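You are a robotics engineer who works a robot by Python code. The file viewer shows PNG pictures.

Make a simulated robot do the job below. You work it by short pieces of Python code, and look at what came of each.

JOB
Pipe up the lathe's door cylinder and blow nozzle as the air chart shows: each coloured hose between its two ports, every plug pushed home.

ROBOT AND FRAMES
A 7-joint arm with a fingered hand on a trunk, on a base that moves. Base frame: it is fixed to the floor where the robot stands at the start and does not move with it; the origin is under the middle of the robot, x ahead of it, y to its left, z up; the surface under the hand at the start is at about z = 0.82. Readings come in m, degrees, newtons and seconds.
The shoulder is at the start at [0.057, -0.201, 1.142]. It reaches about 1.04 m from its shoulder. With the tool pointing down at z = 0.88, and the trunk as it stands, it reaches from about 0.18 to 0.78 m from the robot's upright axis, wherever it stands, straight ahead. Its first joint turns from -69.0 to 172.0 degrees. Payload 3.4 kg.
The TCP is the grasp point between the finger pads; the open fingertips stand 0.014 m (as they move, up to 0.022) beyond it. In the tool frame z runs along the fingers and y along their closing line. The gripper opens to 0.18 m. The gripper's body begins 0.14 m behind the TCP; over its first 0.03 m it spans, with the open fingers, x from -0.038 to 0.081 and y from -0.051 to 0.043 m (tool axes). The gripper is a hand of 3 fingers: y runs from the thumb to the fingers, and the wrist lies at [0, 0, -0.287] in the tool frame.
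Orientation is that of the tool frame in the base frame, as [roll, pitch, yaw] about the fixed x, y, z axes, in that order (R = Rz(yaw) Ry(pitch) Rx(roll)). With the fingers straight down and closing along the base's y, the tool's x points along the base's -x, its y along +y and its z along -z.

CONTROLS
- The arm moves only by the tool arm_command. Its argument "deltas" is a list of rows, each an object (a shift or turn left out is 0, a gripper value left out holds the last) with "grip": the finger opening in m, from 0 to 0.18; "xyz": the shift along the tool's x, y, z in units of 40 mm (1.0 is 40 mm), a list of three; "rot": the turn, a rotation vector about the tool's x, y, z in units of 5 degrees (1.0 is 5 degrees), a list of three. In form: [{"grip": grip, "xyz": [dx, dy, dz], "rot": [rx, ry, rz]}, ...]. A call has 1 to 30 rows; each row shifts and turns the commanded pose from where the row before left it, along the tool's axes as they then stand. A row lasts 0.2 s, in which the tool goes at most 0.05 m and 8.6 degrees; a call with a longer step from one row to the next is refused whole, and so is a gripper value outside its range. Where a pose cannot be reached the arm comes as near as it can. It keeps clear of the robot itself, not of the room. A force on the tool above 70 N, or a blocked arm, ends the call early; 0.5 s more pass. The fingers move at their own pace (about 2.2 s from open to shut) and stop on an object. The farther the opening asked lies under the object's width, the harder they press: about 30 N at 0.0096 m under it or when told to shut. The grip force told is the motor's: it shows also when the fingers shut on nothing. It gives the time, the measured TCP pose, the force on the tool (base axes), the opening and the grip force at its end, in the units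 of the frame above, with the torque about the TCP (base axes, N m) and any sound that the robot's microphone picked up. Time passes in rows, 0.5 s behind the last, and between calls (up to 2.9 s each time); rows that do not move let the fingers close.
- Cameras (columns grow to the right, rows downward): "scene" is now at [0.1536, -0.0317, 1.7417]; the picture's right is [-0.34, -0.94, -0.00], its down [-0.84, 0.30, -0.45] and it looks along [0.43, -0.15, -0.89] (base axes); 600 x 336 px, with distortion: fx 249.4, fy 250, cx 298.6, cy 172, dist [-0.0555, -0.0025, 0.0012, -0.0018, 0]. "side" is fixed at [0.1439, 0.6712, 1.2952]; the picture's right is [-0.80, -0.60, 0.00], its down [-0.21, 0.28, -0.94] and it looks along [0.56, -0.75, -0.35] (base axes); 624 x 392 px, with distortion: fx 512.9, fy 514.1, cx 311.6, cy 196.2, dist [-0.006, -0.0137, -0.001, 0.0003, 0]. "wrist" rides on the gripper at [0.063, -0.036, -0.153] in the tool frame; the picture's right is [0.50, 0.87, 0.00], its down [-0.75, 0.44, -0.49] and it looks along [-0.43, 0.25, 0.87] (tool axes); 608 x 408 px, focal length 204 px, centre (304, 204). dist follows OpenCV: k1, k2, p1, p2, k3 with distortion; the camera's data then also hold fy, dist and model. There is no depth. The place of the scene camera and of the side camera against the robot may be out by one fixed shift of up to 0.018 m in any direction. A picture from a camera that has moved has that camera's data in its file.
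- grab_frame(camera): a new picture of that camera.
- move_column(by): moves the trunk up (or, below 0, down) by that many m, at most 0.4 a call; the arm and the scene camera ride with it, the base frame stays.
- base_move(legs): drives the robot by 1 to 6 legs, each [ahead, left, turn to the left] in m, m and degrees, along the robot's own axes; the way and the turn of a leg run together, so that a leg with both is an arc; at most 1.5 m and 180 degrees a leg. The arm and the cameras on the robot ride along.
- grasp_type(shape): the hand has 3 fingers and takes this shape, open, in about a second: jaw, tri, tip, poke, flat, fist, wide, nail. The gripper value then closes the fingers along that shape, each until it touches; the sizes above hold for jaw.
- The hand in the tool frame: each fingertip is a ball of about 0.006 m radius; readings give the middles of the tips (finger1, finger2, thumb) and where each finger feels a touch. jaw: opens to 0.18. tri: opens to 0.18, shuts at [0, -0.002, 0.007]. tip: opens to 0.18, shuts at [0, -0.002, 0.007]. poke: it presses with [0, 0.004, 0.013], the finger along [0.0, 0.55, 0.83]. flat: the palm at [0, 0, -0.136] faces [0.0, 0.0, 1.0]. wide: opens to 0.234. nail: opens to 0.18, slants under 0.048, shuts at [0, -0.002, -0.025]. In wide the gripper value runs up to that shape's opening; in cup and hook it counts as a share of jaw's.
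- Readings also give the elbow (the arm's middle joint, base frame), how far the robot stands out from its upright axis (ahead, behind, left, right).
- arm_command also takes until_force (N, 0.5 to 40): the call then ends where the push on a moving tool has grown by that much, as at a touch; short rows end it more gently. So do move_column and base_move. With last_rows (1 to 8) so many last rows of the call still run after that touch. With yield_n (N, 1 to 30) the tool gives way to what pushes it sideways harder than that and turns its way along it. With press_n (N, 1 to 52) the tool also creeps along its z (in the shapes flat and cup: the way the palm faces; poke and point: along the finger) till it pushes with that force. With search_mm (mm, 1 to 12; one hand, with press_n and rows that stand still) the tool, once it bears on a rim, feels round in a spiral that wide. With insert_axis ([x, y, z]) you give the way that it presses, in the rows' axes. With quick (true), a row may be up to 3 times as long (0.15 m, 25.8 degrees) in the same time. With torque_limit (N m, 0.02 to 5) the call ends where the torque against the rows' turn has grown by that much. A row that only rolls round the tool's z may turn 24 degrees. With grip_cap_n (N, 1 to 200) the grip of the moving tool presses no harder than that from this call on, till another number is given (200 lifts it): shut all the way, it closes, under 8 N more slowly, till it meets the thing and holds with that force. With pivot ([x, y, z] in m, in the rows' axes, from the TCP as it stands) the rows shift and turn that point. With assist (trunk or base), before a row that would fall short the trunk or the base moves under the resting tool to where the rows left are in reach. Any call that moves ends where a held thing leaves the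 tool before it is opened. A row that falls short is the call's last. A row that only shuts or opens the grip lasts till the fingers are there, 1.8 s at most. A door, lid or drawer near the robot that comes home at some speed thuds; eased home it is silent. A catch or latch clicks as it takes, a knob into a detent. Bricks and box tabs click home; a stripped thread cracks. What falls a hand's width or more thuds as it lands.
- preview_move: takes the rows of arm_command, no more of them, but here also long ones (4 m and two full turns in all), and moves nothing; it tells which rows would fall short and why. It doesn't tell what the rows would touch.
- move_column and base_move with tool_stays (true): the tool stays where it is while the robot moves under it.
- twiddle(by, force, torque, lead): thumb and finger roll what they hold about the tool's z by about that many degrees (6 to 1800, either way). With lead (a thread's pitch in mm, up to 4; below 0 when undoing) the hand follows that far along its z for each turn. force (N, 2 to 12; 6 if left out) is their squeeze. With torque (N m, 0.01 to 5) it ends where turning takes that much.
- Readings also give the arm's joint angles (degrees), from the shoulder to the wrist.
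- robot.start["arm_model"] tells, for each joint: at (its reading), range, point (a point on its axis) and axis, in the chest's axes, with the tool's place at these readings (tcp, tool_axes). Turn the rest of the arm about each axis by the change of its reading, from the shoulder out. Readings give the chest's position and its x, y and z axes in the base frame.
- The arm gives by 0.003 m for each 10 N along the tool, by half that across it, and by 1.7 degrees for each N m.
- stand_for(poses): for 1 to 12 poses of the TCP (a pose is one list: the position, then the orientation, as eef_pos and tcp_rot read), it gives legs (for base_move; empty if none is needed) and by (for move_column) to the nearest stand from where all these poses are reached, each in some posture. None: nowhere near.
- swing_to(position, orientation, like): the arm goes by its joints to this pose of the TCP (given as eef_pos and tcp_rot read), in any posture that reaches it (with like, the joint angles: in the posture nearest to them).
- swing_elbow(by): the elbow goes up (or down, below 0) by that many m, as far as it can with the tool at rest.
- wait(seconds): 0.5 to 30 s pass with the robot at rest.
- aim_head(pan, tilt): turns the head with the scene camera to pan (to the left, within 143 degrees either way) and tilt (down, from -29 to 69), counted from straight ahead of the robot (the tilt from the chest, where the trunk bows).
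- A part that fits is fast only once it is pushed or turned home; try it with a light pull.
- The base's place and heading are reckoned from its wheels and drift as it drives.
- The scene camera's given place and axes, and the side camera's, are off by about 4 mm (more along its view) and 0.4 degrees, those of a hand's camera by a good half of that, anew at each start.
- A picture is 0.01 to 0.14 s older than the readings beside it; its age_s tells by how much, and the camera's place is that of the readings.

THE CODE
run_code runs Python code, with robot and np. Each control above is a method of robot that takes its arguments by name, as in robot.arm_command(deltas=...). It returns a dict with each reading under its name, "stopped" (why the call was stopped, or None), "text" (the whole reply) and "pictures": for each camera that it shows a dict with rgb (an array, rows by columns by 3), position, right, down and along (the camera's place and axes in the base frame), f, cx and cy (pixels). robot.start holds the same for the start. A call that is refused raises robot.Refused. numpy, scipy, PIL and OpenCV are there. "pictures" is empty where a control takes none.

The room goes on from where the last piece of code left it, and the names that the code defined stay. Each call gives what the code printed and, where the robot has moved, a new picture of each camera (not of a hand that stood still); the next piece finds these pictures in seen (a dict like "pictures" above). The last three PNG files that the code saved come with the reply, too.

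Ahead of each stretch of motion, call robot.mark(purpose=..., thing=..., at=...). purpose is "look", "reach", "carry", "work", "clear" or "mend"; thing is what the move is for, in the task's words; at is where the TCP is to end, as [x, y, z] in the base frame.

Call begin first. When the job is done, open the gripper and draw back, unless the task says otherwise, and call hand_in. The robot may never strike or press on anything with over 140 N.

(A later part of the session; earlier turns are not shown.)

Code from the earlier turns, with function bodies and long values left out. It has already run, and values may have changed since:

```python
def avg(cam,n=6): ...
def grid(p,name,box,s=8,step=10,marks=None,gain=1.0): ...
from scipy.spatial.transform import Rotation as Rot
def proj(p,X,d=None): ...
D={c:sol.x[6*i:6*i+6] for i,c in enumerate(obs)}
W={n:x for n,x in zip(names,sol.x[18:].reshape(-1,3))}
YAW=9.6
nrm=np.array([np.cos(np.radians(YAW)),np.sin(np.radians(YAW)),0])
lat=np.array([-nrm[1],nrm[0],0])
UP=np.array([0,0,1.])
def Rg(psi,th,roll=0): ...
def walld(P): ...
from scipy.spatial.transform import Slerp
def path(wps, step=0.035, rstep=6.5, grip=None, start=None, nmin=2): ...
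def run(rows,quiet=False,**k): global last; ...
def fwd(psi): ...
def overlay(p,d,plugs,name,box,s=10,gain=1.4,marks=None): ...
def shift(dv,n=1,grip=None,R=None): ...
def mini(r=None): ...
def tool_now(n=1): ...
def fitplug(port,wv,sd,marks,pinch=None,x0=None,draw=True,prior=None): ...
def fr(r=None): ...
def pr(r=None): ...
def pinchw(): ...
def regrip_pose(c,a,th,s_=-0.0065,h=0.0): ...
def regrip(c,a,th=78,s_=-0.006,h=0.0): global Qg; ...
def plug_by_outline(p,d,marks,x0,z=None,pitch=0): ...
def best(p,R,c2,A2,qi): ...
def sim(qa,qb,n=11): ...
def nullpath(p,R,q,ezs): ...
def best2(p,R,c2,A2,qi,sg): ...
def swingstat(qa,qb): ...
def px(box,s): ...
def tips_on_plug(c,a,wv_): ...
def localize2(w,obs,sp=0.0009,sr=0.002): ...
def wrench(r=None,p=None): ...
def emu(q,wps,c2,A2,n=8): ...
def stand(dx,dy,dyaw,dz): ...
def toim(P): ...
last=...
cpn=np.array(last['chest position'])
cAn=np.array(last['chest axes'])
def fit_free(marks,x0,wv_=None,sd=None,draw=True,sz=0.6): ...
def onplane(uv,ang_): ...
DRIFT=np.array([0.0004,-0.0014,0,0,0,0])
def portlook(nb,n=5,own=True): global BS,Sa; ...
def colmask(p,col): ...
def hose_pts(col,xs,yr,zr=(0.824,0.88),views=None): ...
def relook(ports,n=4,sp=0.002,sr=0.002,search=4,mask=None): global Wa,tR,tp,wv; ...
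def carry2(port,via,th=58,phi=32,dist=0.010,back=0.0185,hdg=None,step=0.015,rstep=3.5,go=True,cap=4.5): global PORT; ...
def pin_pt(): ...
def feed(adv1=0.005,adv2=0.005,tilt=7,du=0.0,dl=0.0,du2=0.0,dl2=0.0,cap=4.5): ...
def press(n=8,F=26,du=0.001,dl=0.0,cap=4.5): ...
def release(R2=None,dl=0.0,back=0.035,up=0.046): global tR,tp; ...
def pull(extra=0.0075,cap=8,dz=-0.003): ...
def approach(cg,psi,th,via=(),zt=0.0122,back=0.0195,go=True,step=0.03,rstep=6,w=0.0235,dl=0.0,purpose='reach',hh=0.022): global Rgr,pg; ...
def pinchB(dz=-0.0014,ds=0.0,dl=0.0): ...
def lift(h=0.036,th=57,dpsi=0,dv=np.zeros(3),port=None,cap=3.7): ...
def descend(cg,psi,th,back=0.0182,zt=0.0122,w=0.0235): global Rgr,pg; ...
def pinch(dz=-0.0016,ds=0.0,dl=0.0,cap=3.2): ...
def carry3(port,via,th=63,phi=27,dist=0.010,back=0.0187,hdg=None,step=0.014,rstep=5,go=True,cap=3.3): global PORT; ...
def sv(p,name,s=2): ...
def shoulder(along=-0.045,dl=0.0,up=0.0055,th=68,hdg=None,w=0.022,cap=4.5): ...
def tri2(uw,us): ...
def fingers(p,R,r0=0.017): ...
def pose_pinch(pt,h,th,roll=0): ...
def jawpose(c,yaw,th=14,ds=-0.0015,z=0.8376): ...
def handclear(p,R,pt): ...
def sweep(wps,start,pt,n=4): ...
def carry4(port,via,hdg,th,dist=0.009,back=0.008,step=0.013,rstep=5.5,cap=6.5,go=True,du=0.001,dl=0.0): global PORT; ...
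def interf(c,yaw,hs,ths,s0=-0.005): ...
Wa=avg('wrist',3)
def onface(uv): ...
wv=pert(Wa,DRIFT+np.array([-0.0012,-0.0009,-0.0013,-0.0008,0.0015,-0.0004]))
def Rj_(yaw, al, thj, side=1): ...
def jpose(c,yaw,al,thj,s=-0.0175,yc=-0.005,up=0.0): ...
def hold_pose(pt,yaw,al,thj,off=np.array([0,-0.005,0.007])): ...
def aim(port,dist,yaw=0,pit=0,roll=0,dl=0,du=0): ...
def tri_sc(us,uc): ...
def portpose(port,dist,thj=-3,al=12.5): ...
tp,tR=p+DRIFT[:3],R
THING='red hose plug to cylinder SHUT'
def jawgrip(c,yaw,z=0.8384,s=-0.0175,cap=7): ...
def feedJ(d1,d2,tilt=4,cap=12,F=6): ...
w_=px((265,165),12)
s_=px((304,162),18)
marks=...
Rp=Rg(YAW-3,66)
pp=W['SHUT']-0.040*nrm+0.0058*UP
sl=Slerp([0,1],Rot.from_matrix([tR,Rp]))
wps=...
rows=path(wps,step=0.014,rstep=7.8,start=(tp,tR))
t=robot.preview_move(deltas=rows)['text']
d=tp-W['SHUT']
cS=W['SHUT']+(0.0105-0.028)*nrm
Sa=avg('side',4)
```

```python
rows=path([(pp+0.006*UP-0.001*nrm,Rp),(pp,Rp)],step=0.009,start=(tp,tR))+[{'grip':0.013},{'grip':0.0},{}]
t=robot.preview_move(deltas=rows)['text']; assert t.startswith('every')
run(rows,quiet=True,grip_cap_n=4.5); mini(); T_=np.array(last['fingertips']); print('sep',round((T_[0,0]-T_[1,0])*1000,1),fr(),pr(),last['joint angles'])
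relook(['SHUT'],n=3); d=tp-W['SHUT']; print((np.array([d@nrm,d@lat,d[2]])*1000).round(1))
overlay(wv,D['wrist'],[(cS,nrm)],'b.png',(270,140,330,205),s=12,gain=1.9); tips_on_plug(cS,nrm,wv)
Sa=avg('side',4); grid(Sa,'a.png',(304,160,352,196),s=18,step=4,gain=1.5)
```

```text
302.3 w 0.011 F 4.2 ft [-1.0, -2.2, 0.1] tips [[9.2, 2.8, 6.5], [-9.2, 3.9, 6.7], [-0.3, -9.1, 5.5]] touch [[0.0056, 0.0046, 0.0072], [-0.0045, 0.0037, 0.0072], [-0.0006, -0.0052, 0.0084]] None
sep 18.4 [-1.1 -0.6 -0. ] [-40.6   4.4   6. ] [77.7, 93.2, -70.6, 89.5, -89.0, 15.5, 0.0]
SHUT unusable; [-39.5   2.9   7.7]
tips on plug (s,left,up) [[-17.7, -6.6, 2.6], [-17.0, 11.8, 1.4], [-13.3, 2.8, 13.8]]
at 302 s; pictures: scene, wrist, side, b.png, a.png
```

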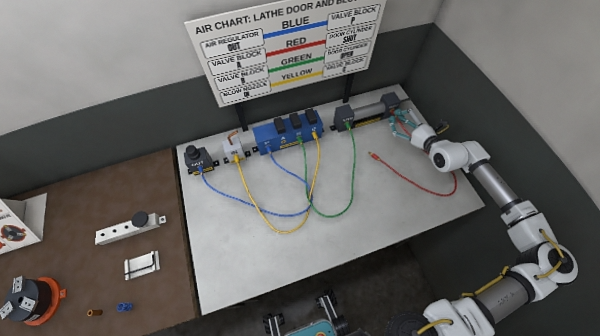

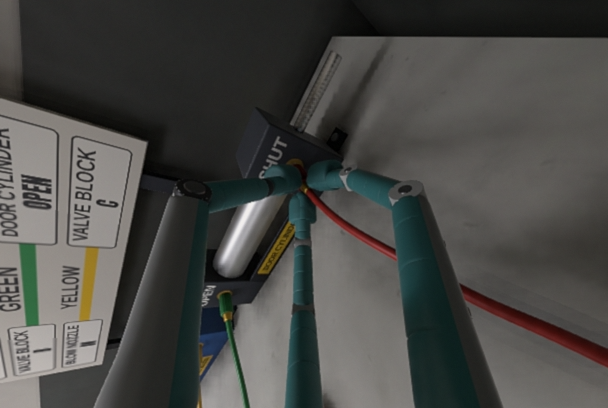

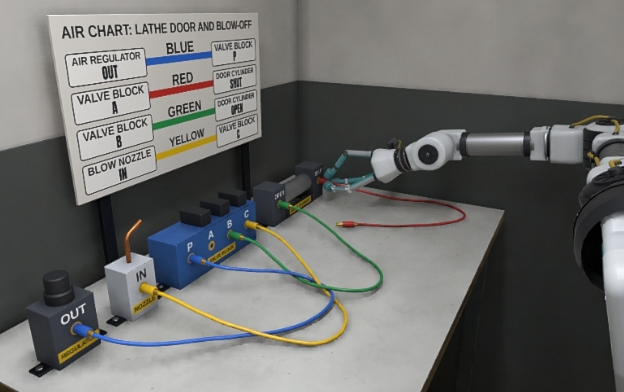

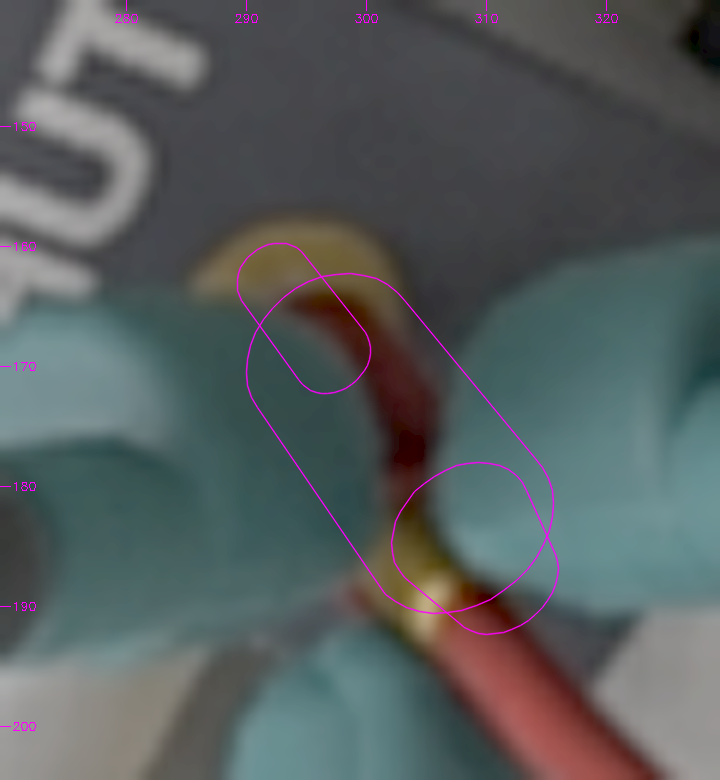

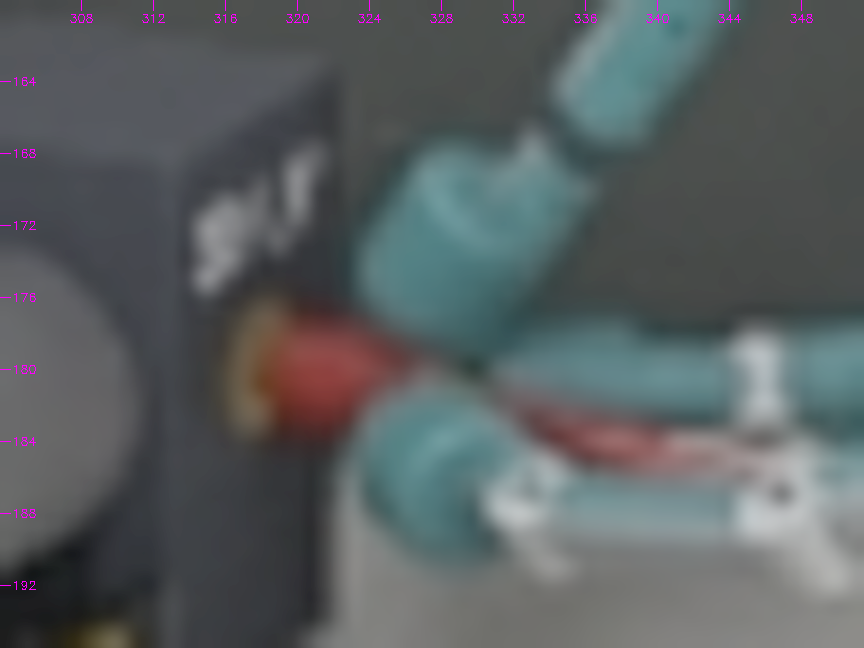

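```python
robot.mark(purpose='work',thing='push home: '+THING,at=[float(v) for v in pp+0.006*nrm])
press(n=9,F=29,du=0.0008)
relook([],n=3); grid(Wa,'b.png',(270,140,330,205),s=12,step=5,gain=1.9)
Sa=avg('side',4); grid(Sa,'a.png',(304,160,352,196),s=18,step=4,gain=1.5); print(last['joint angles'])
```

```text
304.4 w 0.0131 F 4.4 ft [-26.1, -4.0, 2.5] tips [[10.7, 6.7, 6.0], [-8.6, 7.2, 6.1], [0.0, -7.3, 5.0]] touch [[0.0069, 0.0063, 0.0072], [-0.0063, 0.006, 0.007], [0.0004, -0.0022, 0.0065]] None
['heard: snap'] [-19.8  -0.3   1.4] [-31.2   2.8   7.6] (array([-26.4,   0.4,   2.5]), array([ 19.,  87., 103.]))
[78.2, 91.0, -69.7, 87.2, -89.4, 17.8, -0.5]
at 304 s; pictures: scene, wrist, side, b.png, a.png
```

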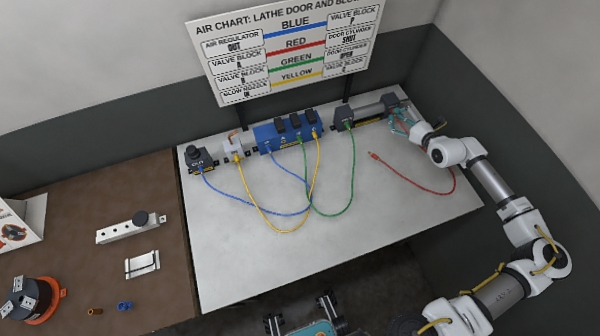

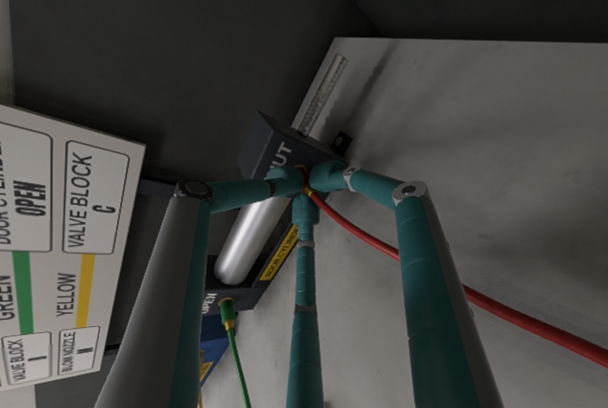

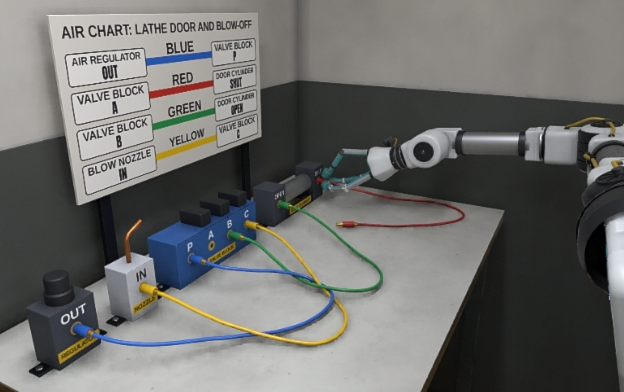

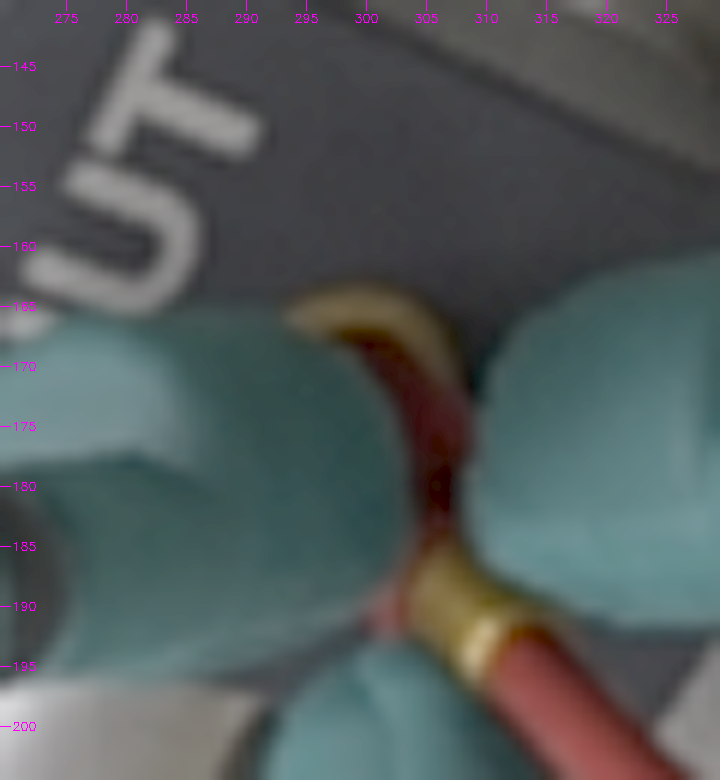

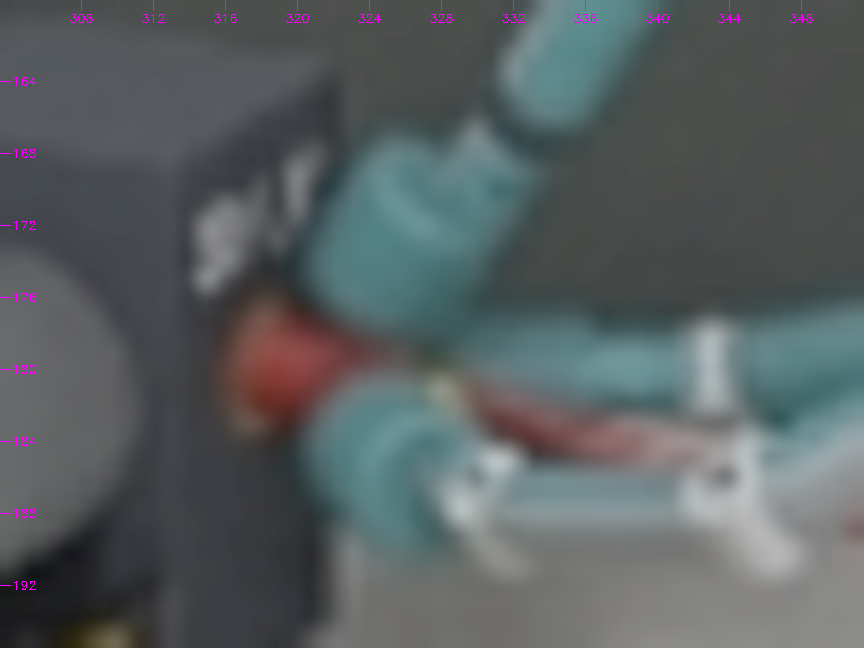

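```python
pull(extra=0.0085,cap=10)
Sa=avg('side',5); grid(Sa,'a.png',(304,160,352,196),s=18,step=4,gain=1.5)
grid(Sa,'b.png',(325,208,385,240),s=16,step=5,gain=1.2)
Ca=avg('scene',5); grid(Ca,'c.png',(340,130,420,190),s=12,step=10,gain=1.2)
relook([],n=2)
```

```text
306.3 w 0.0075 F 9.5 ft [5.0, -1.1, 0.9] tips [[8.0, 0.2, 7.3], [-7.0, 0.7, 6.6], [0.2, -5.9, 4.6]] touch [[0.0054, 0.0012, 0.0082], [-0.0029, 0.0019, 0.0071], [-0.0002, -0.0034, 0.0099]] None
pull [ 3.6 -2.   1.1] [-39.7   5.2   5.6]
at 306 s; pictures: scene, wrist, side, a.png, b.png, c.png
```

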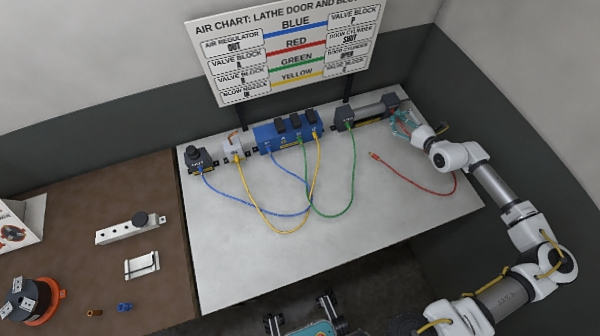

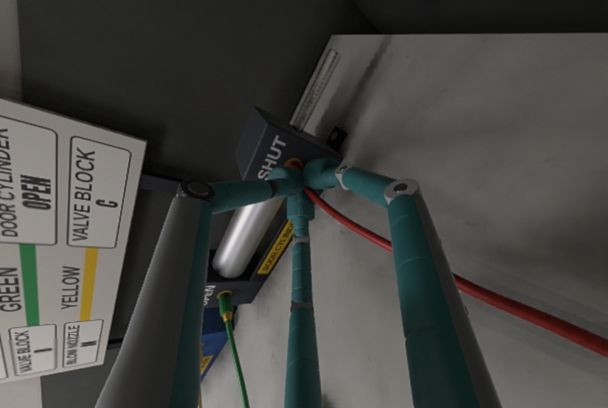

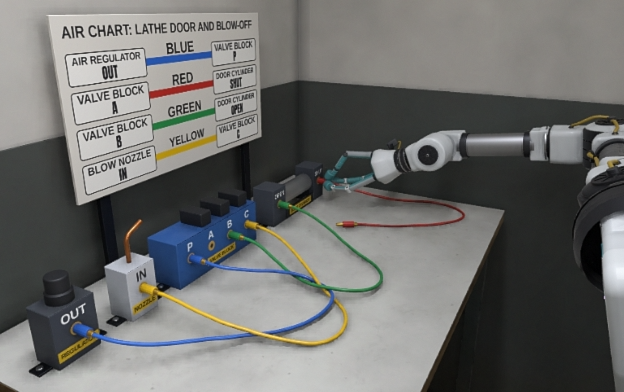

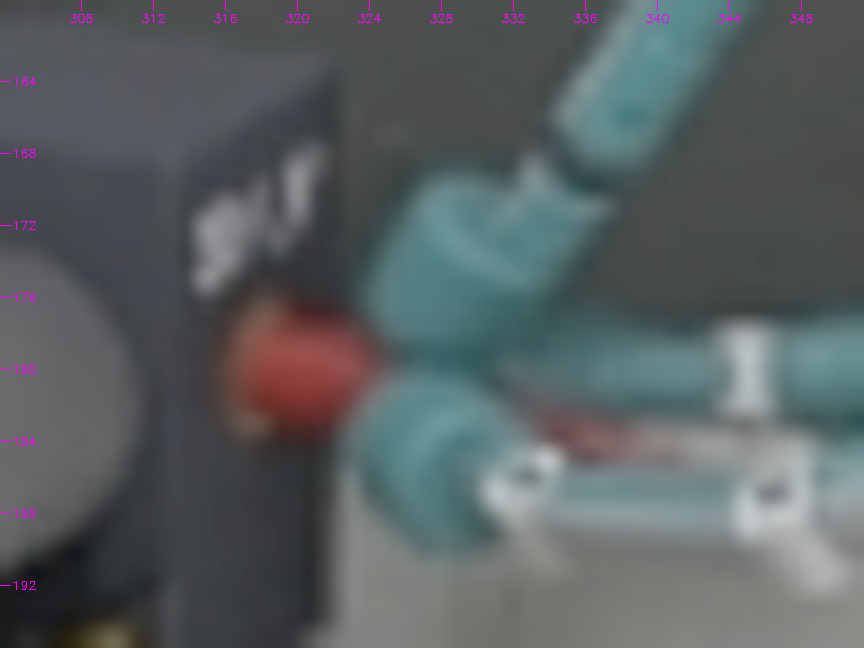

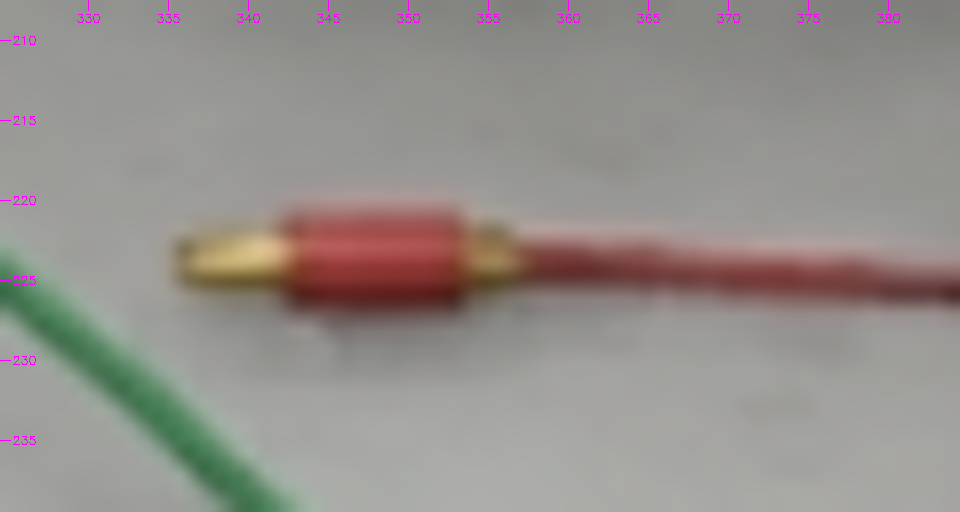

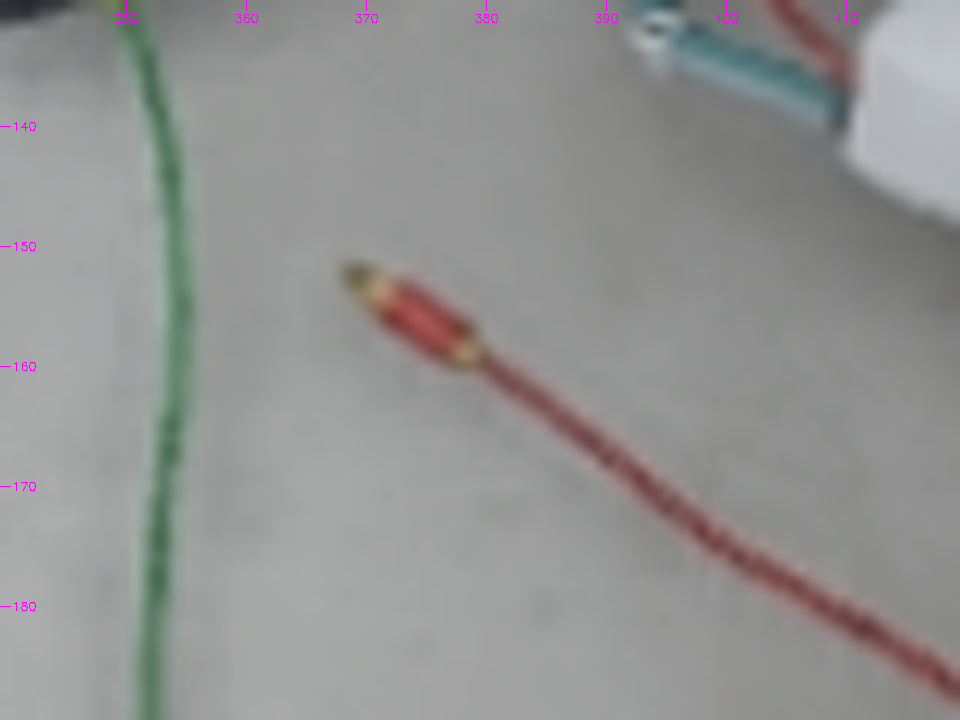

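```python
s_=px((325,208),16); c_=px((340,130),12)
T0=tri_sc(s_(373,261),c_(427,322)); T1=tri_sc(s_(180,260),c_(352,272)); T2=tri_sc(s_(493,260),c_(470,351)); T3=tri_sc(s_(560,261),c_(503,372))
for T in (T0,T1,T2,T3): print(T)
marks=[('s','pt',s_(180,260),28),('s','pt',s_(493,260),-16.5),('s','body',s_(300,212)),('s','body',s_(450,211)),('s','body',s_(300,309)),('s','body',s_(450,309))]
c,a,yaw,pit=fit_free(marks,[720,-265,828.5,37,0],draw=False)
d=T1[3]-T3[3]; print('yaw scene',np.degrees(np.arctan2(d[1],d[0])))
cr1=np.array([*(0.5*(c[:2]+T0[3][:2])-np.array([0.002,0.0])),0.8285]); yr1=0.5*(yaw+np.degrees(np.arctan2(d[1],d[0]))); print(cr1,yr1)
pk,Rk=jpose(cr1,yr1,10,-3,s=-0.0225); pk[2]=0.8384
p0,R0=tp.copy(),tR.copy(); sl=Slerp([0,1],Rot.from_matrix([R0,Rk]))
wR=[(p0-0.007*nrm+0.016*UP,R0),(p0-0.03*nrm+0.042*UP+0.005*lat,sl(0.12).as_matrix())]
wA=[(np.array([0.765,-0.335,0.912]),sl(0.6).as_matrix()),(pk+0.042*UP+0.004*nrm-0.004*lat,Rk),(pk+0.016*UP,Rk)]
o=emu(np.array(last['joint angles']),wR+wA+[(pk,Rk),(np.array([0.72,-0.2,0.91]),Rj_(42,13,-3)),(np.array([0.73,0.0,0.912]),Rj_(32,15,-3)),portpose('A',0.009,al=15.5),portpose('A',-0.02,al=19)],cpn,cAn,n=4)
for k in o[3::4]: print(k[0].round(),np.round(k[1],4),k[2][3].round(2),round(walld(k[2][3]),3))
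```

```text
(array([ 0.729 , -0.2651,  0.8266]), np.float64(0.001), array([ 0.7272, -0.2615,  0.8285]), array([ 0.7275, -0.2644,  0.8285]))
(array([ 0.7505, -0.2468,  0.8272]), np.float64(0.0011), array([ 0.7495, -0.2443,  0.8285]), array([ 0.7493, -0.2464,  0.8285]))
(array([ 0.7156, -0.2753,  0.8271]), np.float64(0.0005), array([ 0.7137, -0.2726,  0.8285]), array([ 0.7151, -0.2747,  0.8285]))
(array([ 0.7081, -0.2836,  0.8259]), np.float64(0.0014), array([ 0.7058, -0.2783,  0.8285]), array([ 0.7061, -0.2826,  0.8285]))
centre,yaw,pitch [ 725.5 -259.6  829.7   35.7   -1.1] res [ 0.  -0.2  0.4  0.  -0.4  0.  -0.2 -0.1 -0.1 -0.1]
yaw scene 39.961760926668966
[ 0.7245 -0.262   0.8285] 37.83811569513786
[ 77.  94. -70.  89. -85.  16.  -4.] 0.0 [ 0.24 -0.48  1.05] 0.155
[ 81.  95. -63.  93. -95.  33.  14.] 0.0001 [ 0.24 -0.48  1.06] 0.155
[  91.   83.  -55.   90. -100.   82.   46.] 0.0001 [ 0.31 -0.46  1.04] 0.163
[ 93.  74. -56.  80. -91. 103.  68.] 0.0 [ 0.37 -0.43  1.03] 0.181
[ 90.  75. -57.  83. -90.  99.  69.] 0.0 [ 0.36 -0.44  1.03] 0.178
[ 88.  76. -57.  83. -90.  97.  69.] 0.0 [ 0.35 -0.44  1.02] 0.176
[ 96.  67. -55.  83. -90. 104.  73.] 0.0 [ 0.4  -0.41  1.03] 0.199
[100.  48. -59.  89. -97. 102. 106.] 0.0 [ 0.49 -0.31  1.03] 0.278
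[  99.   38.  -62.   85. -106.  100.  132.] 0.0 [ 0.52 -0.25  1.02] 0.332
[  99.   37.  -63.   82. -109.   96.  130.] 0.0 [ 0.53 -0.25  1.02] 0.337
at 306 s; pictures: none, as the robot has not moved
```

```python
cr1=np.array([0.7262,-0.2622,0.8285]); yr1=38.
pk,Rk=jpose(cr1,yr1,10,-3,s=-0.0225); pk[2]=0.8384
r1=[{'grip':0.030}]+path(wR,step=0.026,rstep=7,start=(tp,tR))
t=robot.preview_move(deltas=r1)['text']; assert t.startswith('every'),t
robot.mark(purpose='clear',thing='plug in port SHUT',at=[float(v) for v in wR[-1][0]])
run(r1,quiet=True,grip_cap_n=4); mini()
p,R,_=tool_now(); tp,tR=p+DRIFT[:3],R
THING='red hose plug to valve A'; PORT='A'
sl=Slerp([0,1],Rot.from_matrix([tR,Rk]))
wA=[(np.array([0.765,-0.335,0.912]),sl(0.55).as_matrix()),(pk+0.042*UP+0.004*nrm-0.004*lat,Rk),(pk+0.016*UP,Rk)]
rows=path(wA,step=0.02,rstep=7.5,start=(tp,tR)); rows[2]['grip']=0.037
t=robot.preview_move(deltas=rows)['text']; print(len(rows),t); assert t.startswith('every')
robot.mark(purpose='reach',thing=THING,at=[float(v) for v in pk])
run(rows,quiet=True,grip_cap_n=4); mini(); print(last['joint angles'],walld(np.array(last['elbow'])))
relook([],n=3); Sa=avg('side',4); print(tp,wA[-1][0])
overlay(wv,D['wrist'],[(cr1,fwd(yr1))],'a.png',(250,140,340,225),s=10,gain=1.5)
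overlay(Sa,D['side'],[(cr1,fwd(yr1))],'b.png',(325,195,385,240),s=14,gain=1.3)
grid(Sa,'c.png',(304,160,352,196),s=18,step=4,gain=1.5)
```

```text
309.6 w 0.0308 F 0.0 ft [0.1, -0.4, -0.2] tips [[18.6, 11.3, 6.9], [-17.9, 11.1, 6.8], [-0.2, -21.6, 6.4]] touch None None
13 every row is in reach
fingertips at the last pose, as now bent (base frame): [[0.685, -0.275, 0.845], [0.713, -0.253, 0.851], [0.719, -0.29, 0.846]]
313.4 w 0.0377 F 0.0 ft [0.0, -0.1, -0.3] tips [[21.1, 13.4, 7.6], [-21.3, 12.7, 6.8], [0.2, -25.4, 7.3]] touch None None
[88.6, 74.8, -54.3, 83.5, -90.5, 100.5, 69.4] 0.17645104231395492
[ 0.7042 -0.2747  0.8542] [ 0.7046 -0.2732  0.8544]
at 313 s; pictures: scene, wrist, side, a.png, b.png, c.png
```

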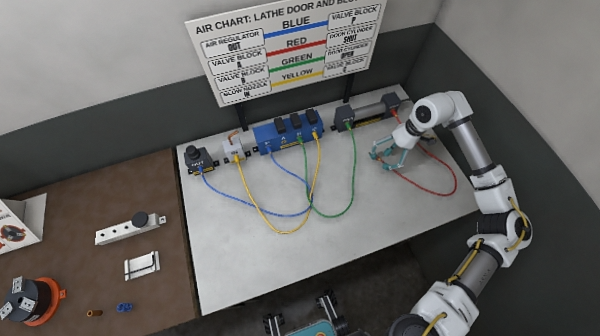

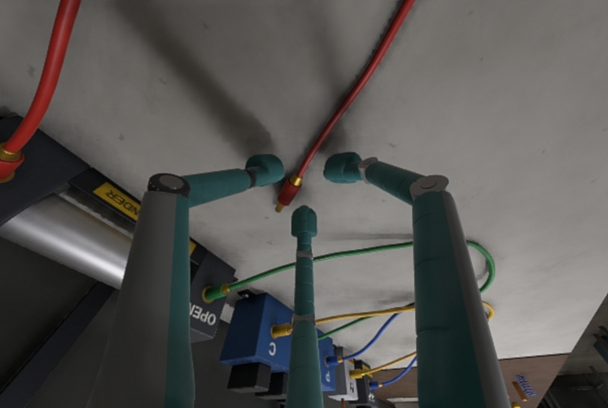

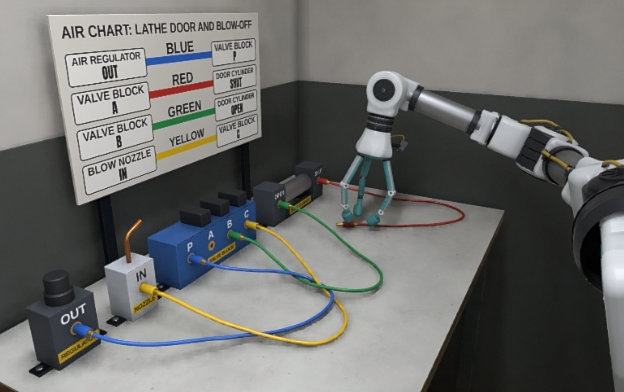

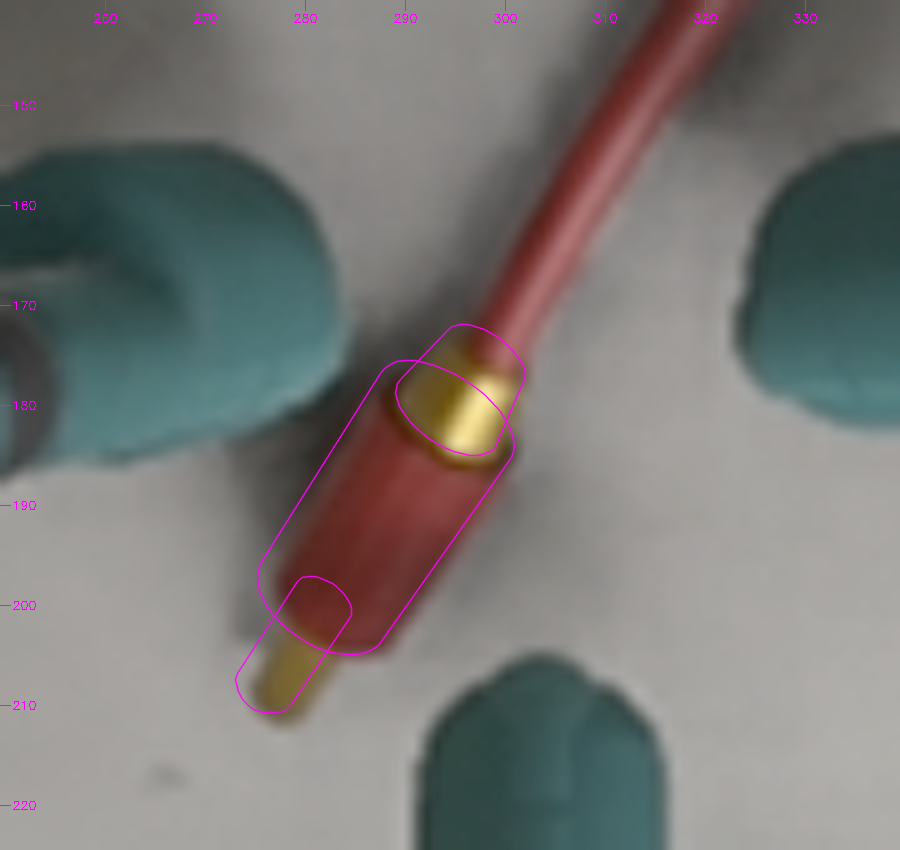

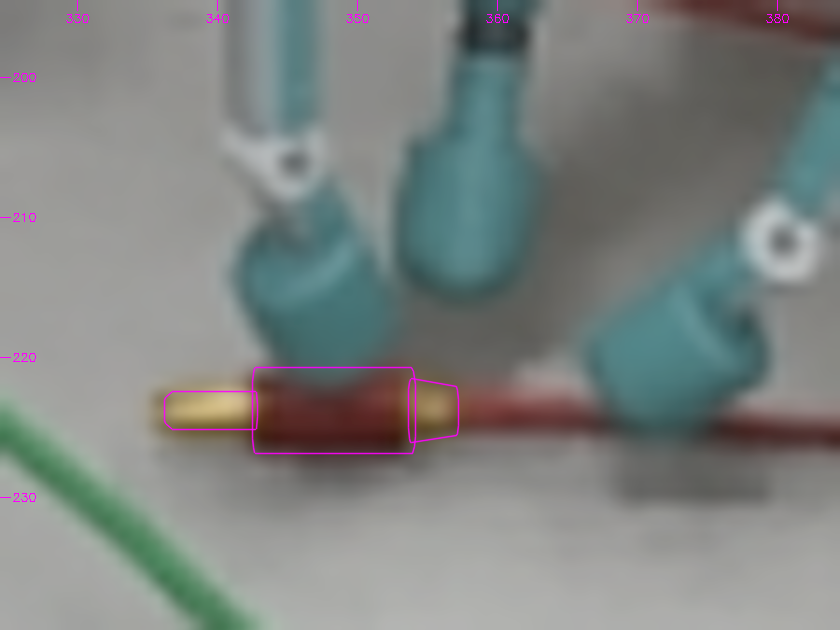

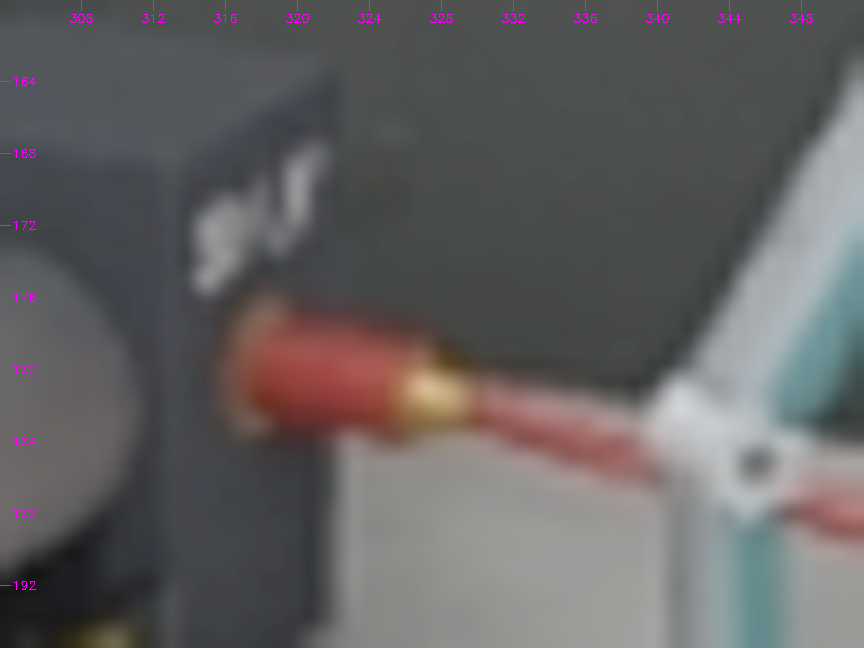

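```python
w_=px((250,140),10); s_=px((325,195),14)
marks=[('w','pin',w_(250,695)),('w','pin',w_(283,726)),('w','pin',w_(320,690)),('w','pin',w_(272,640)),('w','body',w_(277,580)),('w','body',w_(378,400)),('w','body',w_(405,630)),('w','body',w_(503,475)),('w','body',w_(362,659)),('w','fer',w_(520,405)),('w','fer',w_(465,462)),('w','fer',w_(420,365)),
('s','pt',s_(158,412),28),('s','pt',s_(432,408),-16.5),('s','body',s_(330,455))]
c,a,yaw,pit=fit_free(marks,[726,-262,828.5,38,0],draw=False)
cr1,yr1=c.copy(),yaw
jawgrip(cr1,yr1,z=0.8380,s=-0.0225)
Sa=avg('side',3); grid(Sa,'b.png',(325,195,385,240),s=14,step=5,gain=1.3)
```

```text
centre,yaw,pitch [ 725.8 -261.4  829.1   39.8   -0. ] res [-0.7 -0.  -0.2  0.5 -0.2  1.2 -1.8 -1.2 -0.3 -1.  -0.4  0.4  0.3  0.6  1.  -0.1 -0.1  0.1  0.2]
316.3 w 0.0093 F 3.3 ft [-0.5, 0.1, 0.5] tips [[2.5, 2.3, 8.4], [-9.3, 5.8, 6.0], [0.8, -13.2, 7.4]] touch [None, [-0.0086, 0.003, 0.0072], [0.0007, -0.0116, 0.0113]] None
[-0.32, -0.01, 1.59] [0.7061, -0.2714, 0.8349]
[ 0.7059 -0.2738  0.8346]
at 316 s; pictures: scene, wrist, side, a.png, b.png
```

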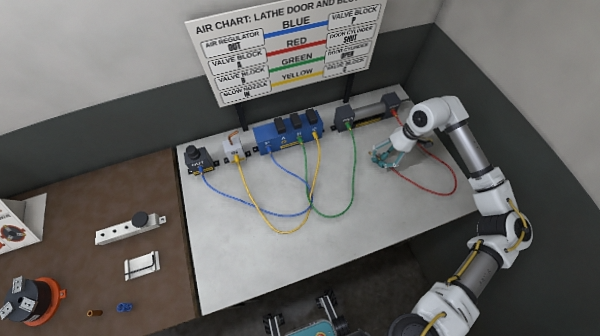

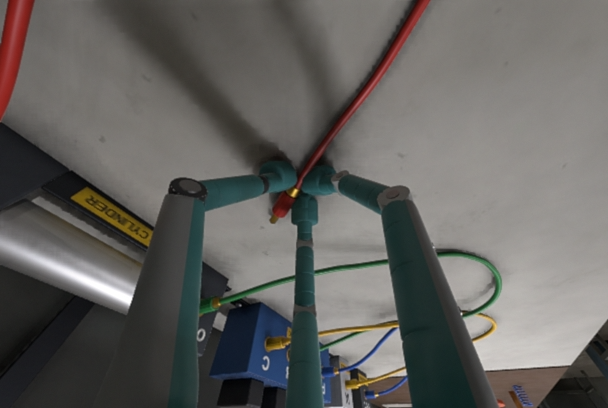

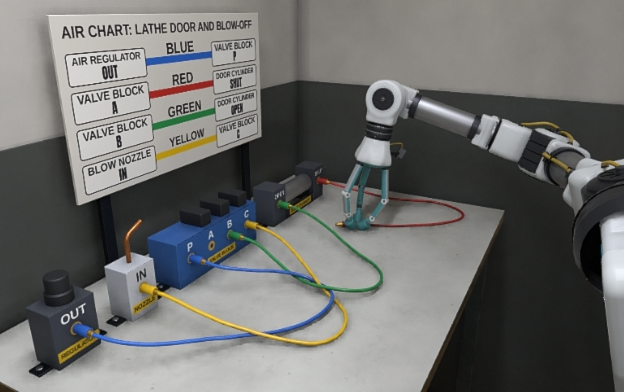

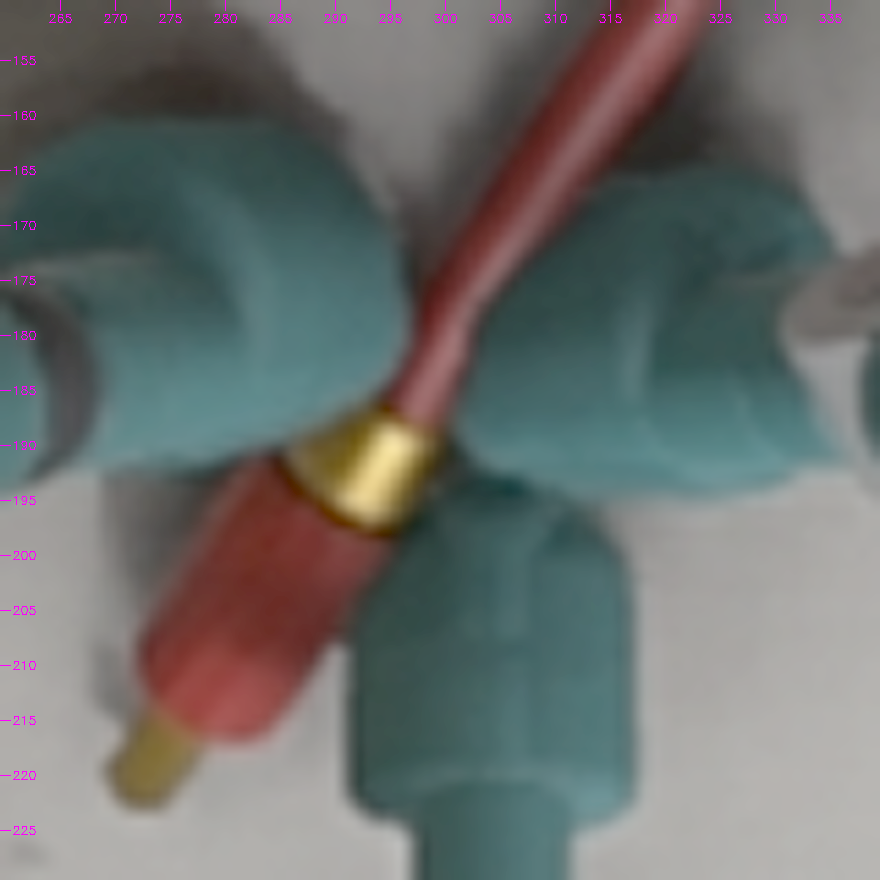

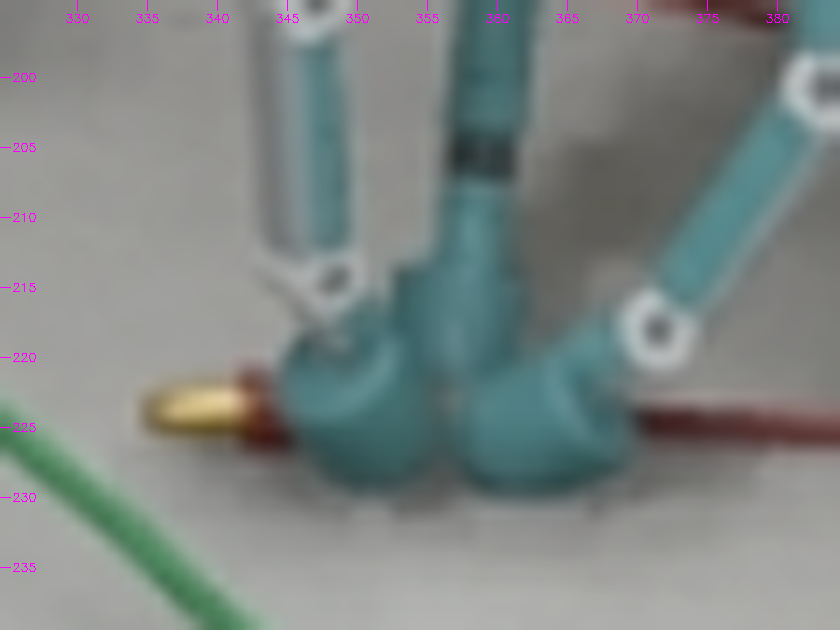

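```python
tip_t=np.array([-0.0512,-0.0052,0.0178]); a_t=np.array([-0.979,0.0,0.203]); a_t/=np.linalg.norm(a_t)
p2,R2=aim('A',0.010,yaw=-1.5,pit=1.5); pm,Rm=aim('A',0.026,yaw=6,pit=1.5,du=0.016,dl=-0.010)
wps=[(tp+0.008*UP,tR),(np.array([0.708,-0.262,0.885]),Rj_(41,11,-3)),(np.array([0.714,-0.19,0.915]),Rj_(43,13,-3)),(np.array([0.722,-0.06,0.918]),Rj_(38,14,-3)),(np.array([0.735,0.02,0.912]),Rj_(27,14,-3)),(pm,Rm),(p2,R2)]
r_a=path(wps[:1],step=0.01,start=(tp,tR),nmin=1)
rows=[{},{}]+r_a+path(wps[1:],step=0.026,rstep=5,start=wps[0])
t=robot.preview_move(deltas=rows)['text']; print(len(rows),p2,t,[round(np.linalg.norm(r.get('xyz',[0]))*40) for r in rows]); assert t.startswith('every')
robot.mark(purpose='carry',thing=THING,at=[float(v) for v in p2])
run(rows,quiet=True,grip_cap_n=8); mini(); print(last['joint angles'])
relook(['A'],n=3); grid(Wa,'b.png',(250,175,315,245),s=12,step=5,gain=1.7); print(tp,p2)
Sa=avg('side',4); u=proj(Sa,W['A'],D['side'])[0]; print(u); grid(Sa,'a.png',(198,225,258,270),s=15,step=4,gain=1.4)
```

```text
22 [0.7611 0.0663 0.8758] every row is in reach
fingertips at the last pose, as now bent (base frame): [[0.758, 0.071, 0.869], [0.768, 0.076, 0.874], [0.763, 0.056, 0.87]] [0, 0, 4, 4, 16, 25, 21, 28, 28, 25, 25, 26, 26, 26, 27, 29, 25, 17, 14, 15, 18, 9]
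321.4 w 0.0052 F 3.6 ft [0.1, 0.1, -0.9] tips [[2.1, 3.7, 8.3], [-5.3, 5.1, 5.5], [-0.4, -13.1, 8.7]] touch [None, None, [-0.0046, -0.008, 0.009]] None
[101.3, 36.3, -64.3, 83.2, -104.3, 101.2, 134.6]
A [0.6 0.3] 4.8; pert [ 0.     -0.0005 -0.0002 -0.0003  0.0001 -0.0003] res [-0.1 -0.1]
[0.7601 0.0666 0.8776] [0.7611 0.0663 0.8758]
[211.2283 245.0679]
at 321 s; pictures: scene, wrist, side, b.png, a.png
```

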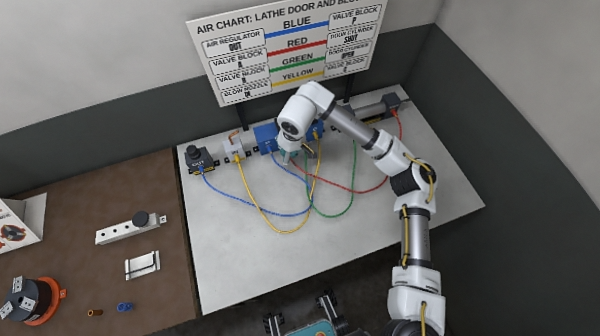

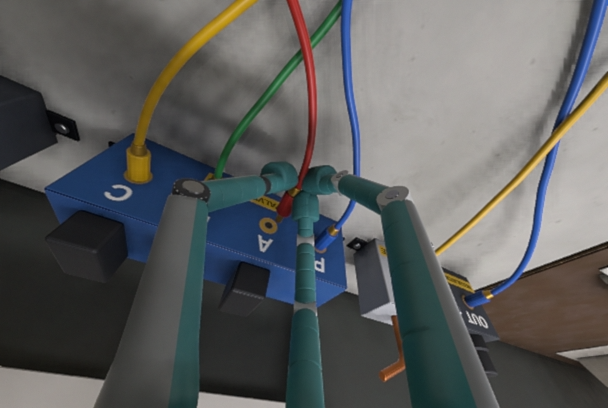

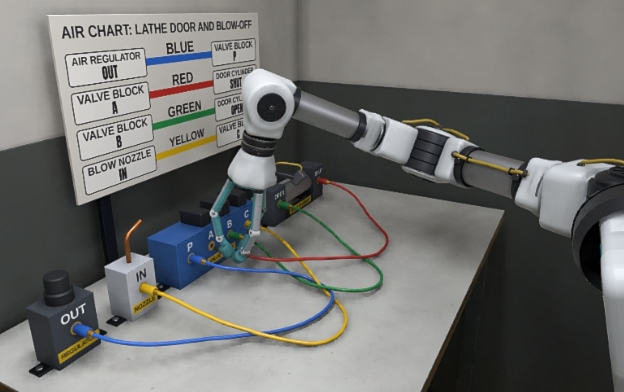

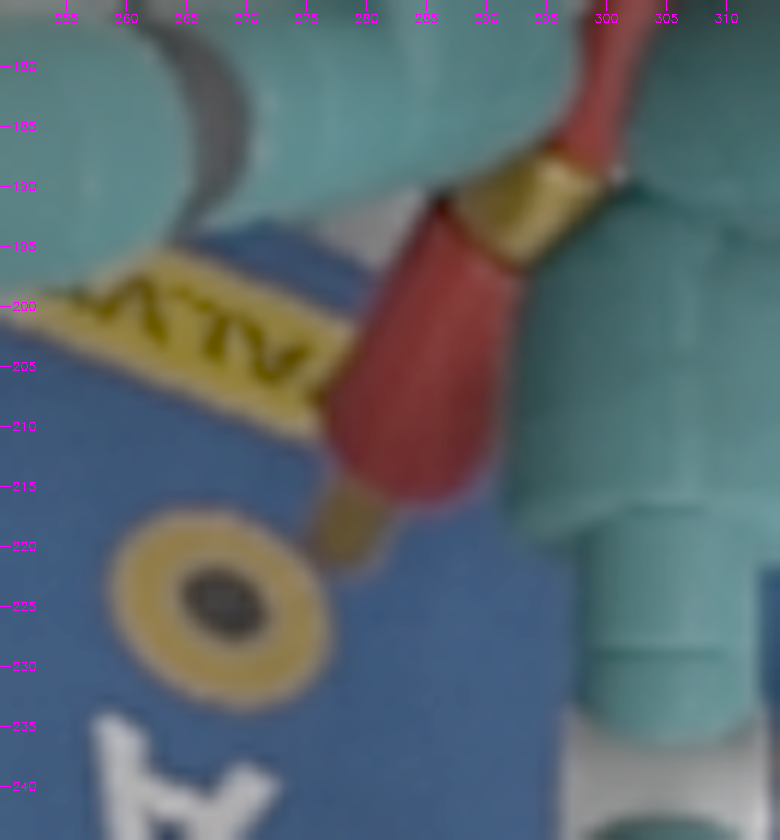

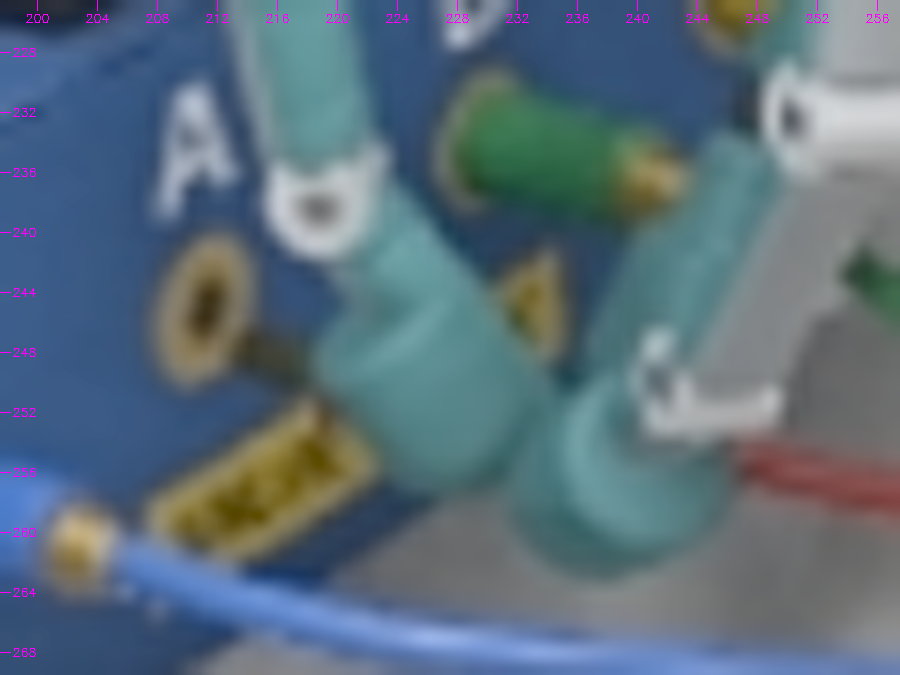

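```python
w_=px((250,175),12); s_=px((198,225),15)
marks=[('w','pin',w_(306,545),0.5),('w','pin',w_(345,581),0.5),('w','pin',w_(385,550),0.4),('w','pin',w_(322,495),0.4),('w','body',w_(320,420),0.4),('w','body',w_(385,280),0.4),('w','body',w_(490,455),0.4),('w','body',w_(425,507),0.4),
('w','fer',w_(570,235),0.7),('w','fer',w_(505,268),0.5),('w','fer',w_(458,220),0.5),
('s','pt',s_(248,347),27,0.7),('s','pin',s_(285,338),0.4),('s','pin',s_(275,383),0.4),('s','body',s_(322,432),0.7)]
pinch_w=tp+tR@np.array([-0.001,-0.0045,0.008])
x,c,a=fitplug('A',wv,Sa,marks,pinch=pinch_w,x0=[-10,3,0,2,0])
tip_t=tR.T@(c+0.028*a-tp); a_t=tR.T@a; print('tip in tool',(tip_t*1000).round(1),'axis',a_t.round(3)); T_=tips_on_plug(c,a,wv)
```

```text
tip along,left,up [mm], yaw,pitch [-9.9  6.1 -1.2  3.8 -0.7] +- [0.5 0.2 0.5 0.5 0.8] res [ 0.3 -0.  -0.1  0.8  0.4  0.3 -1.2 -1.2 -1.1 -0.5 -2.5  0.3 -0.3 -0.2  0.6 -0.5 -0.4  0.6  0.  -0.   0.6]
pinch along plug -24.2
tip in tool [-51.3  -0.   21.3] axis [-0.966  0.086  0.245]
tips on plug (s,left,up) [[-26.4, 8.5, -0.1], [-19.8, 9.0, 4.5], [-25.3, -8.5, -0.8]]
at 321 s; pictures: a.png, b.png
```

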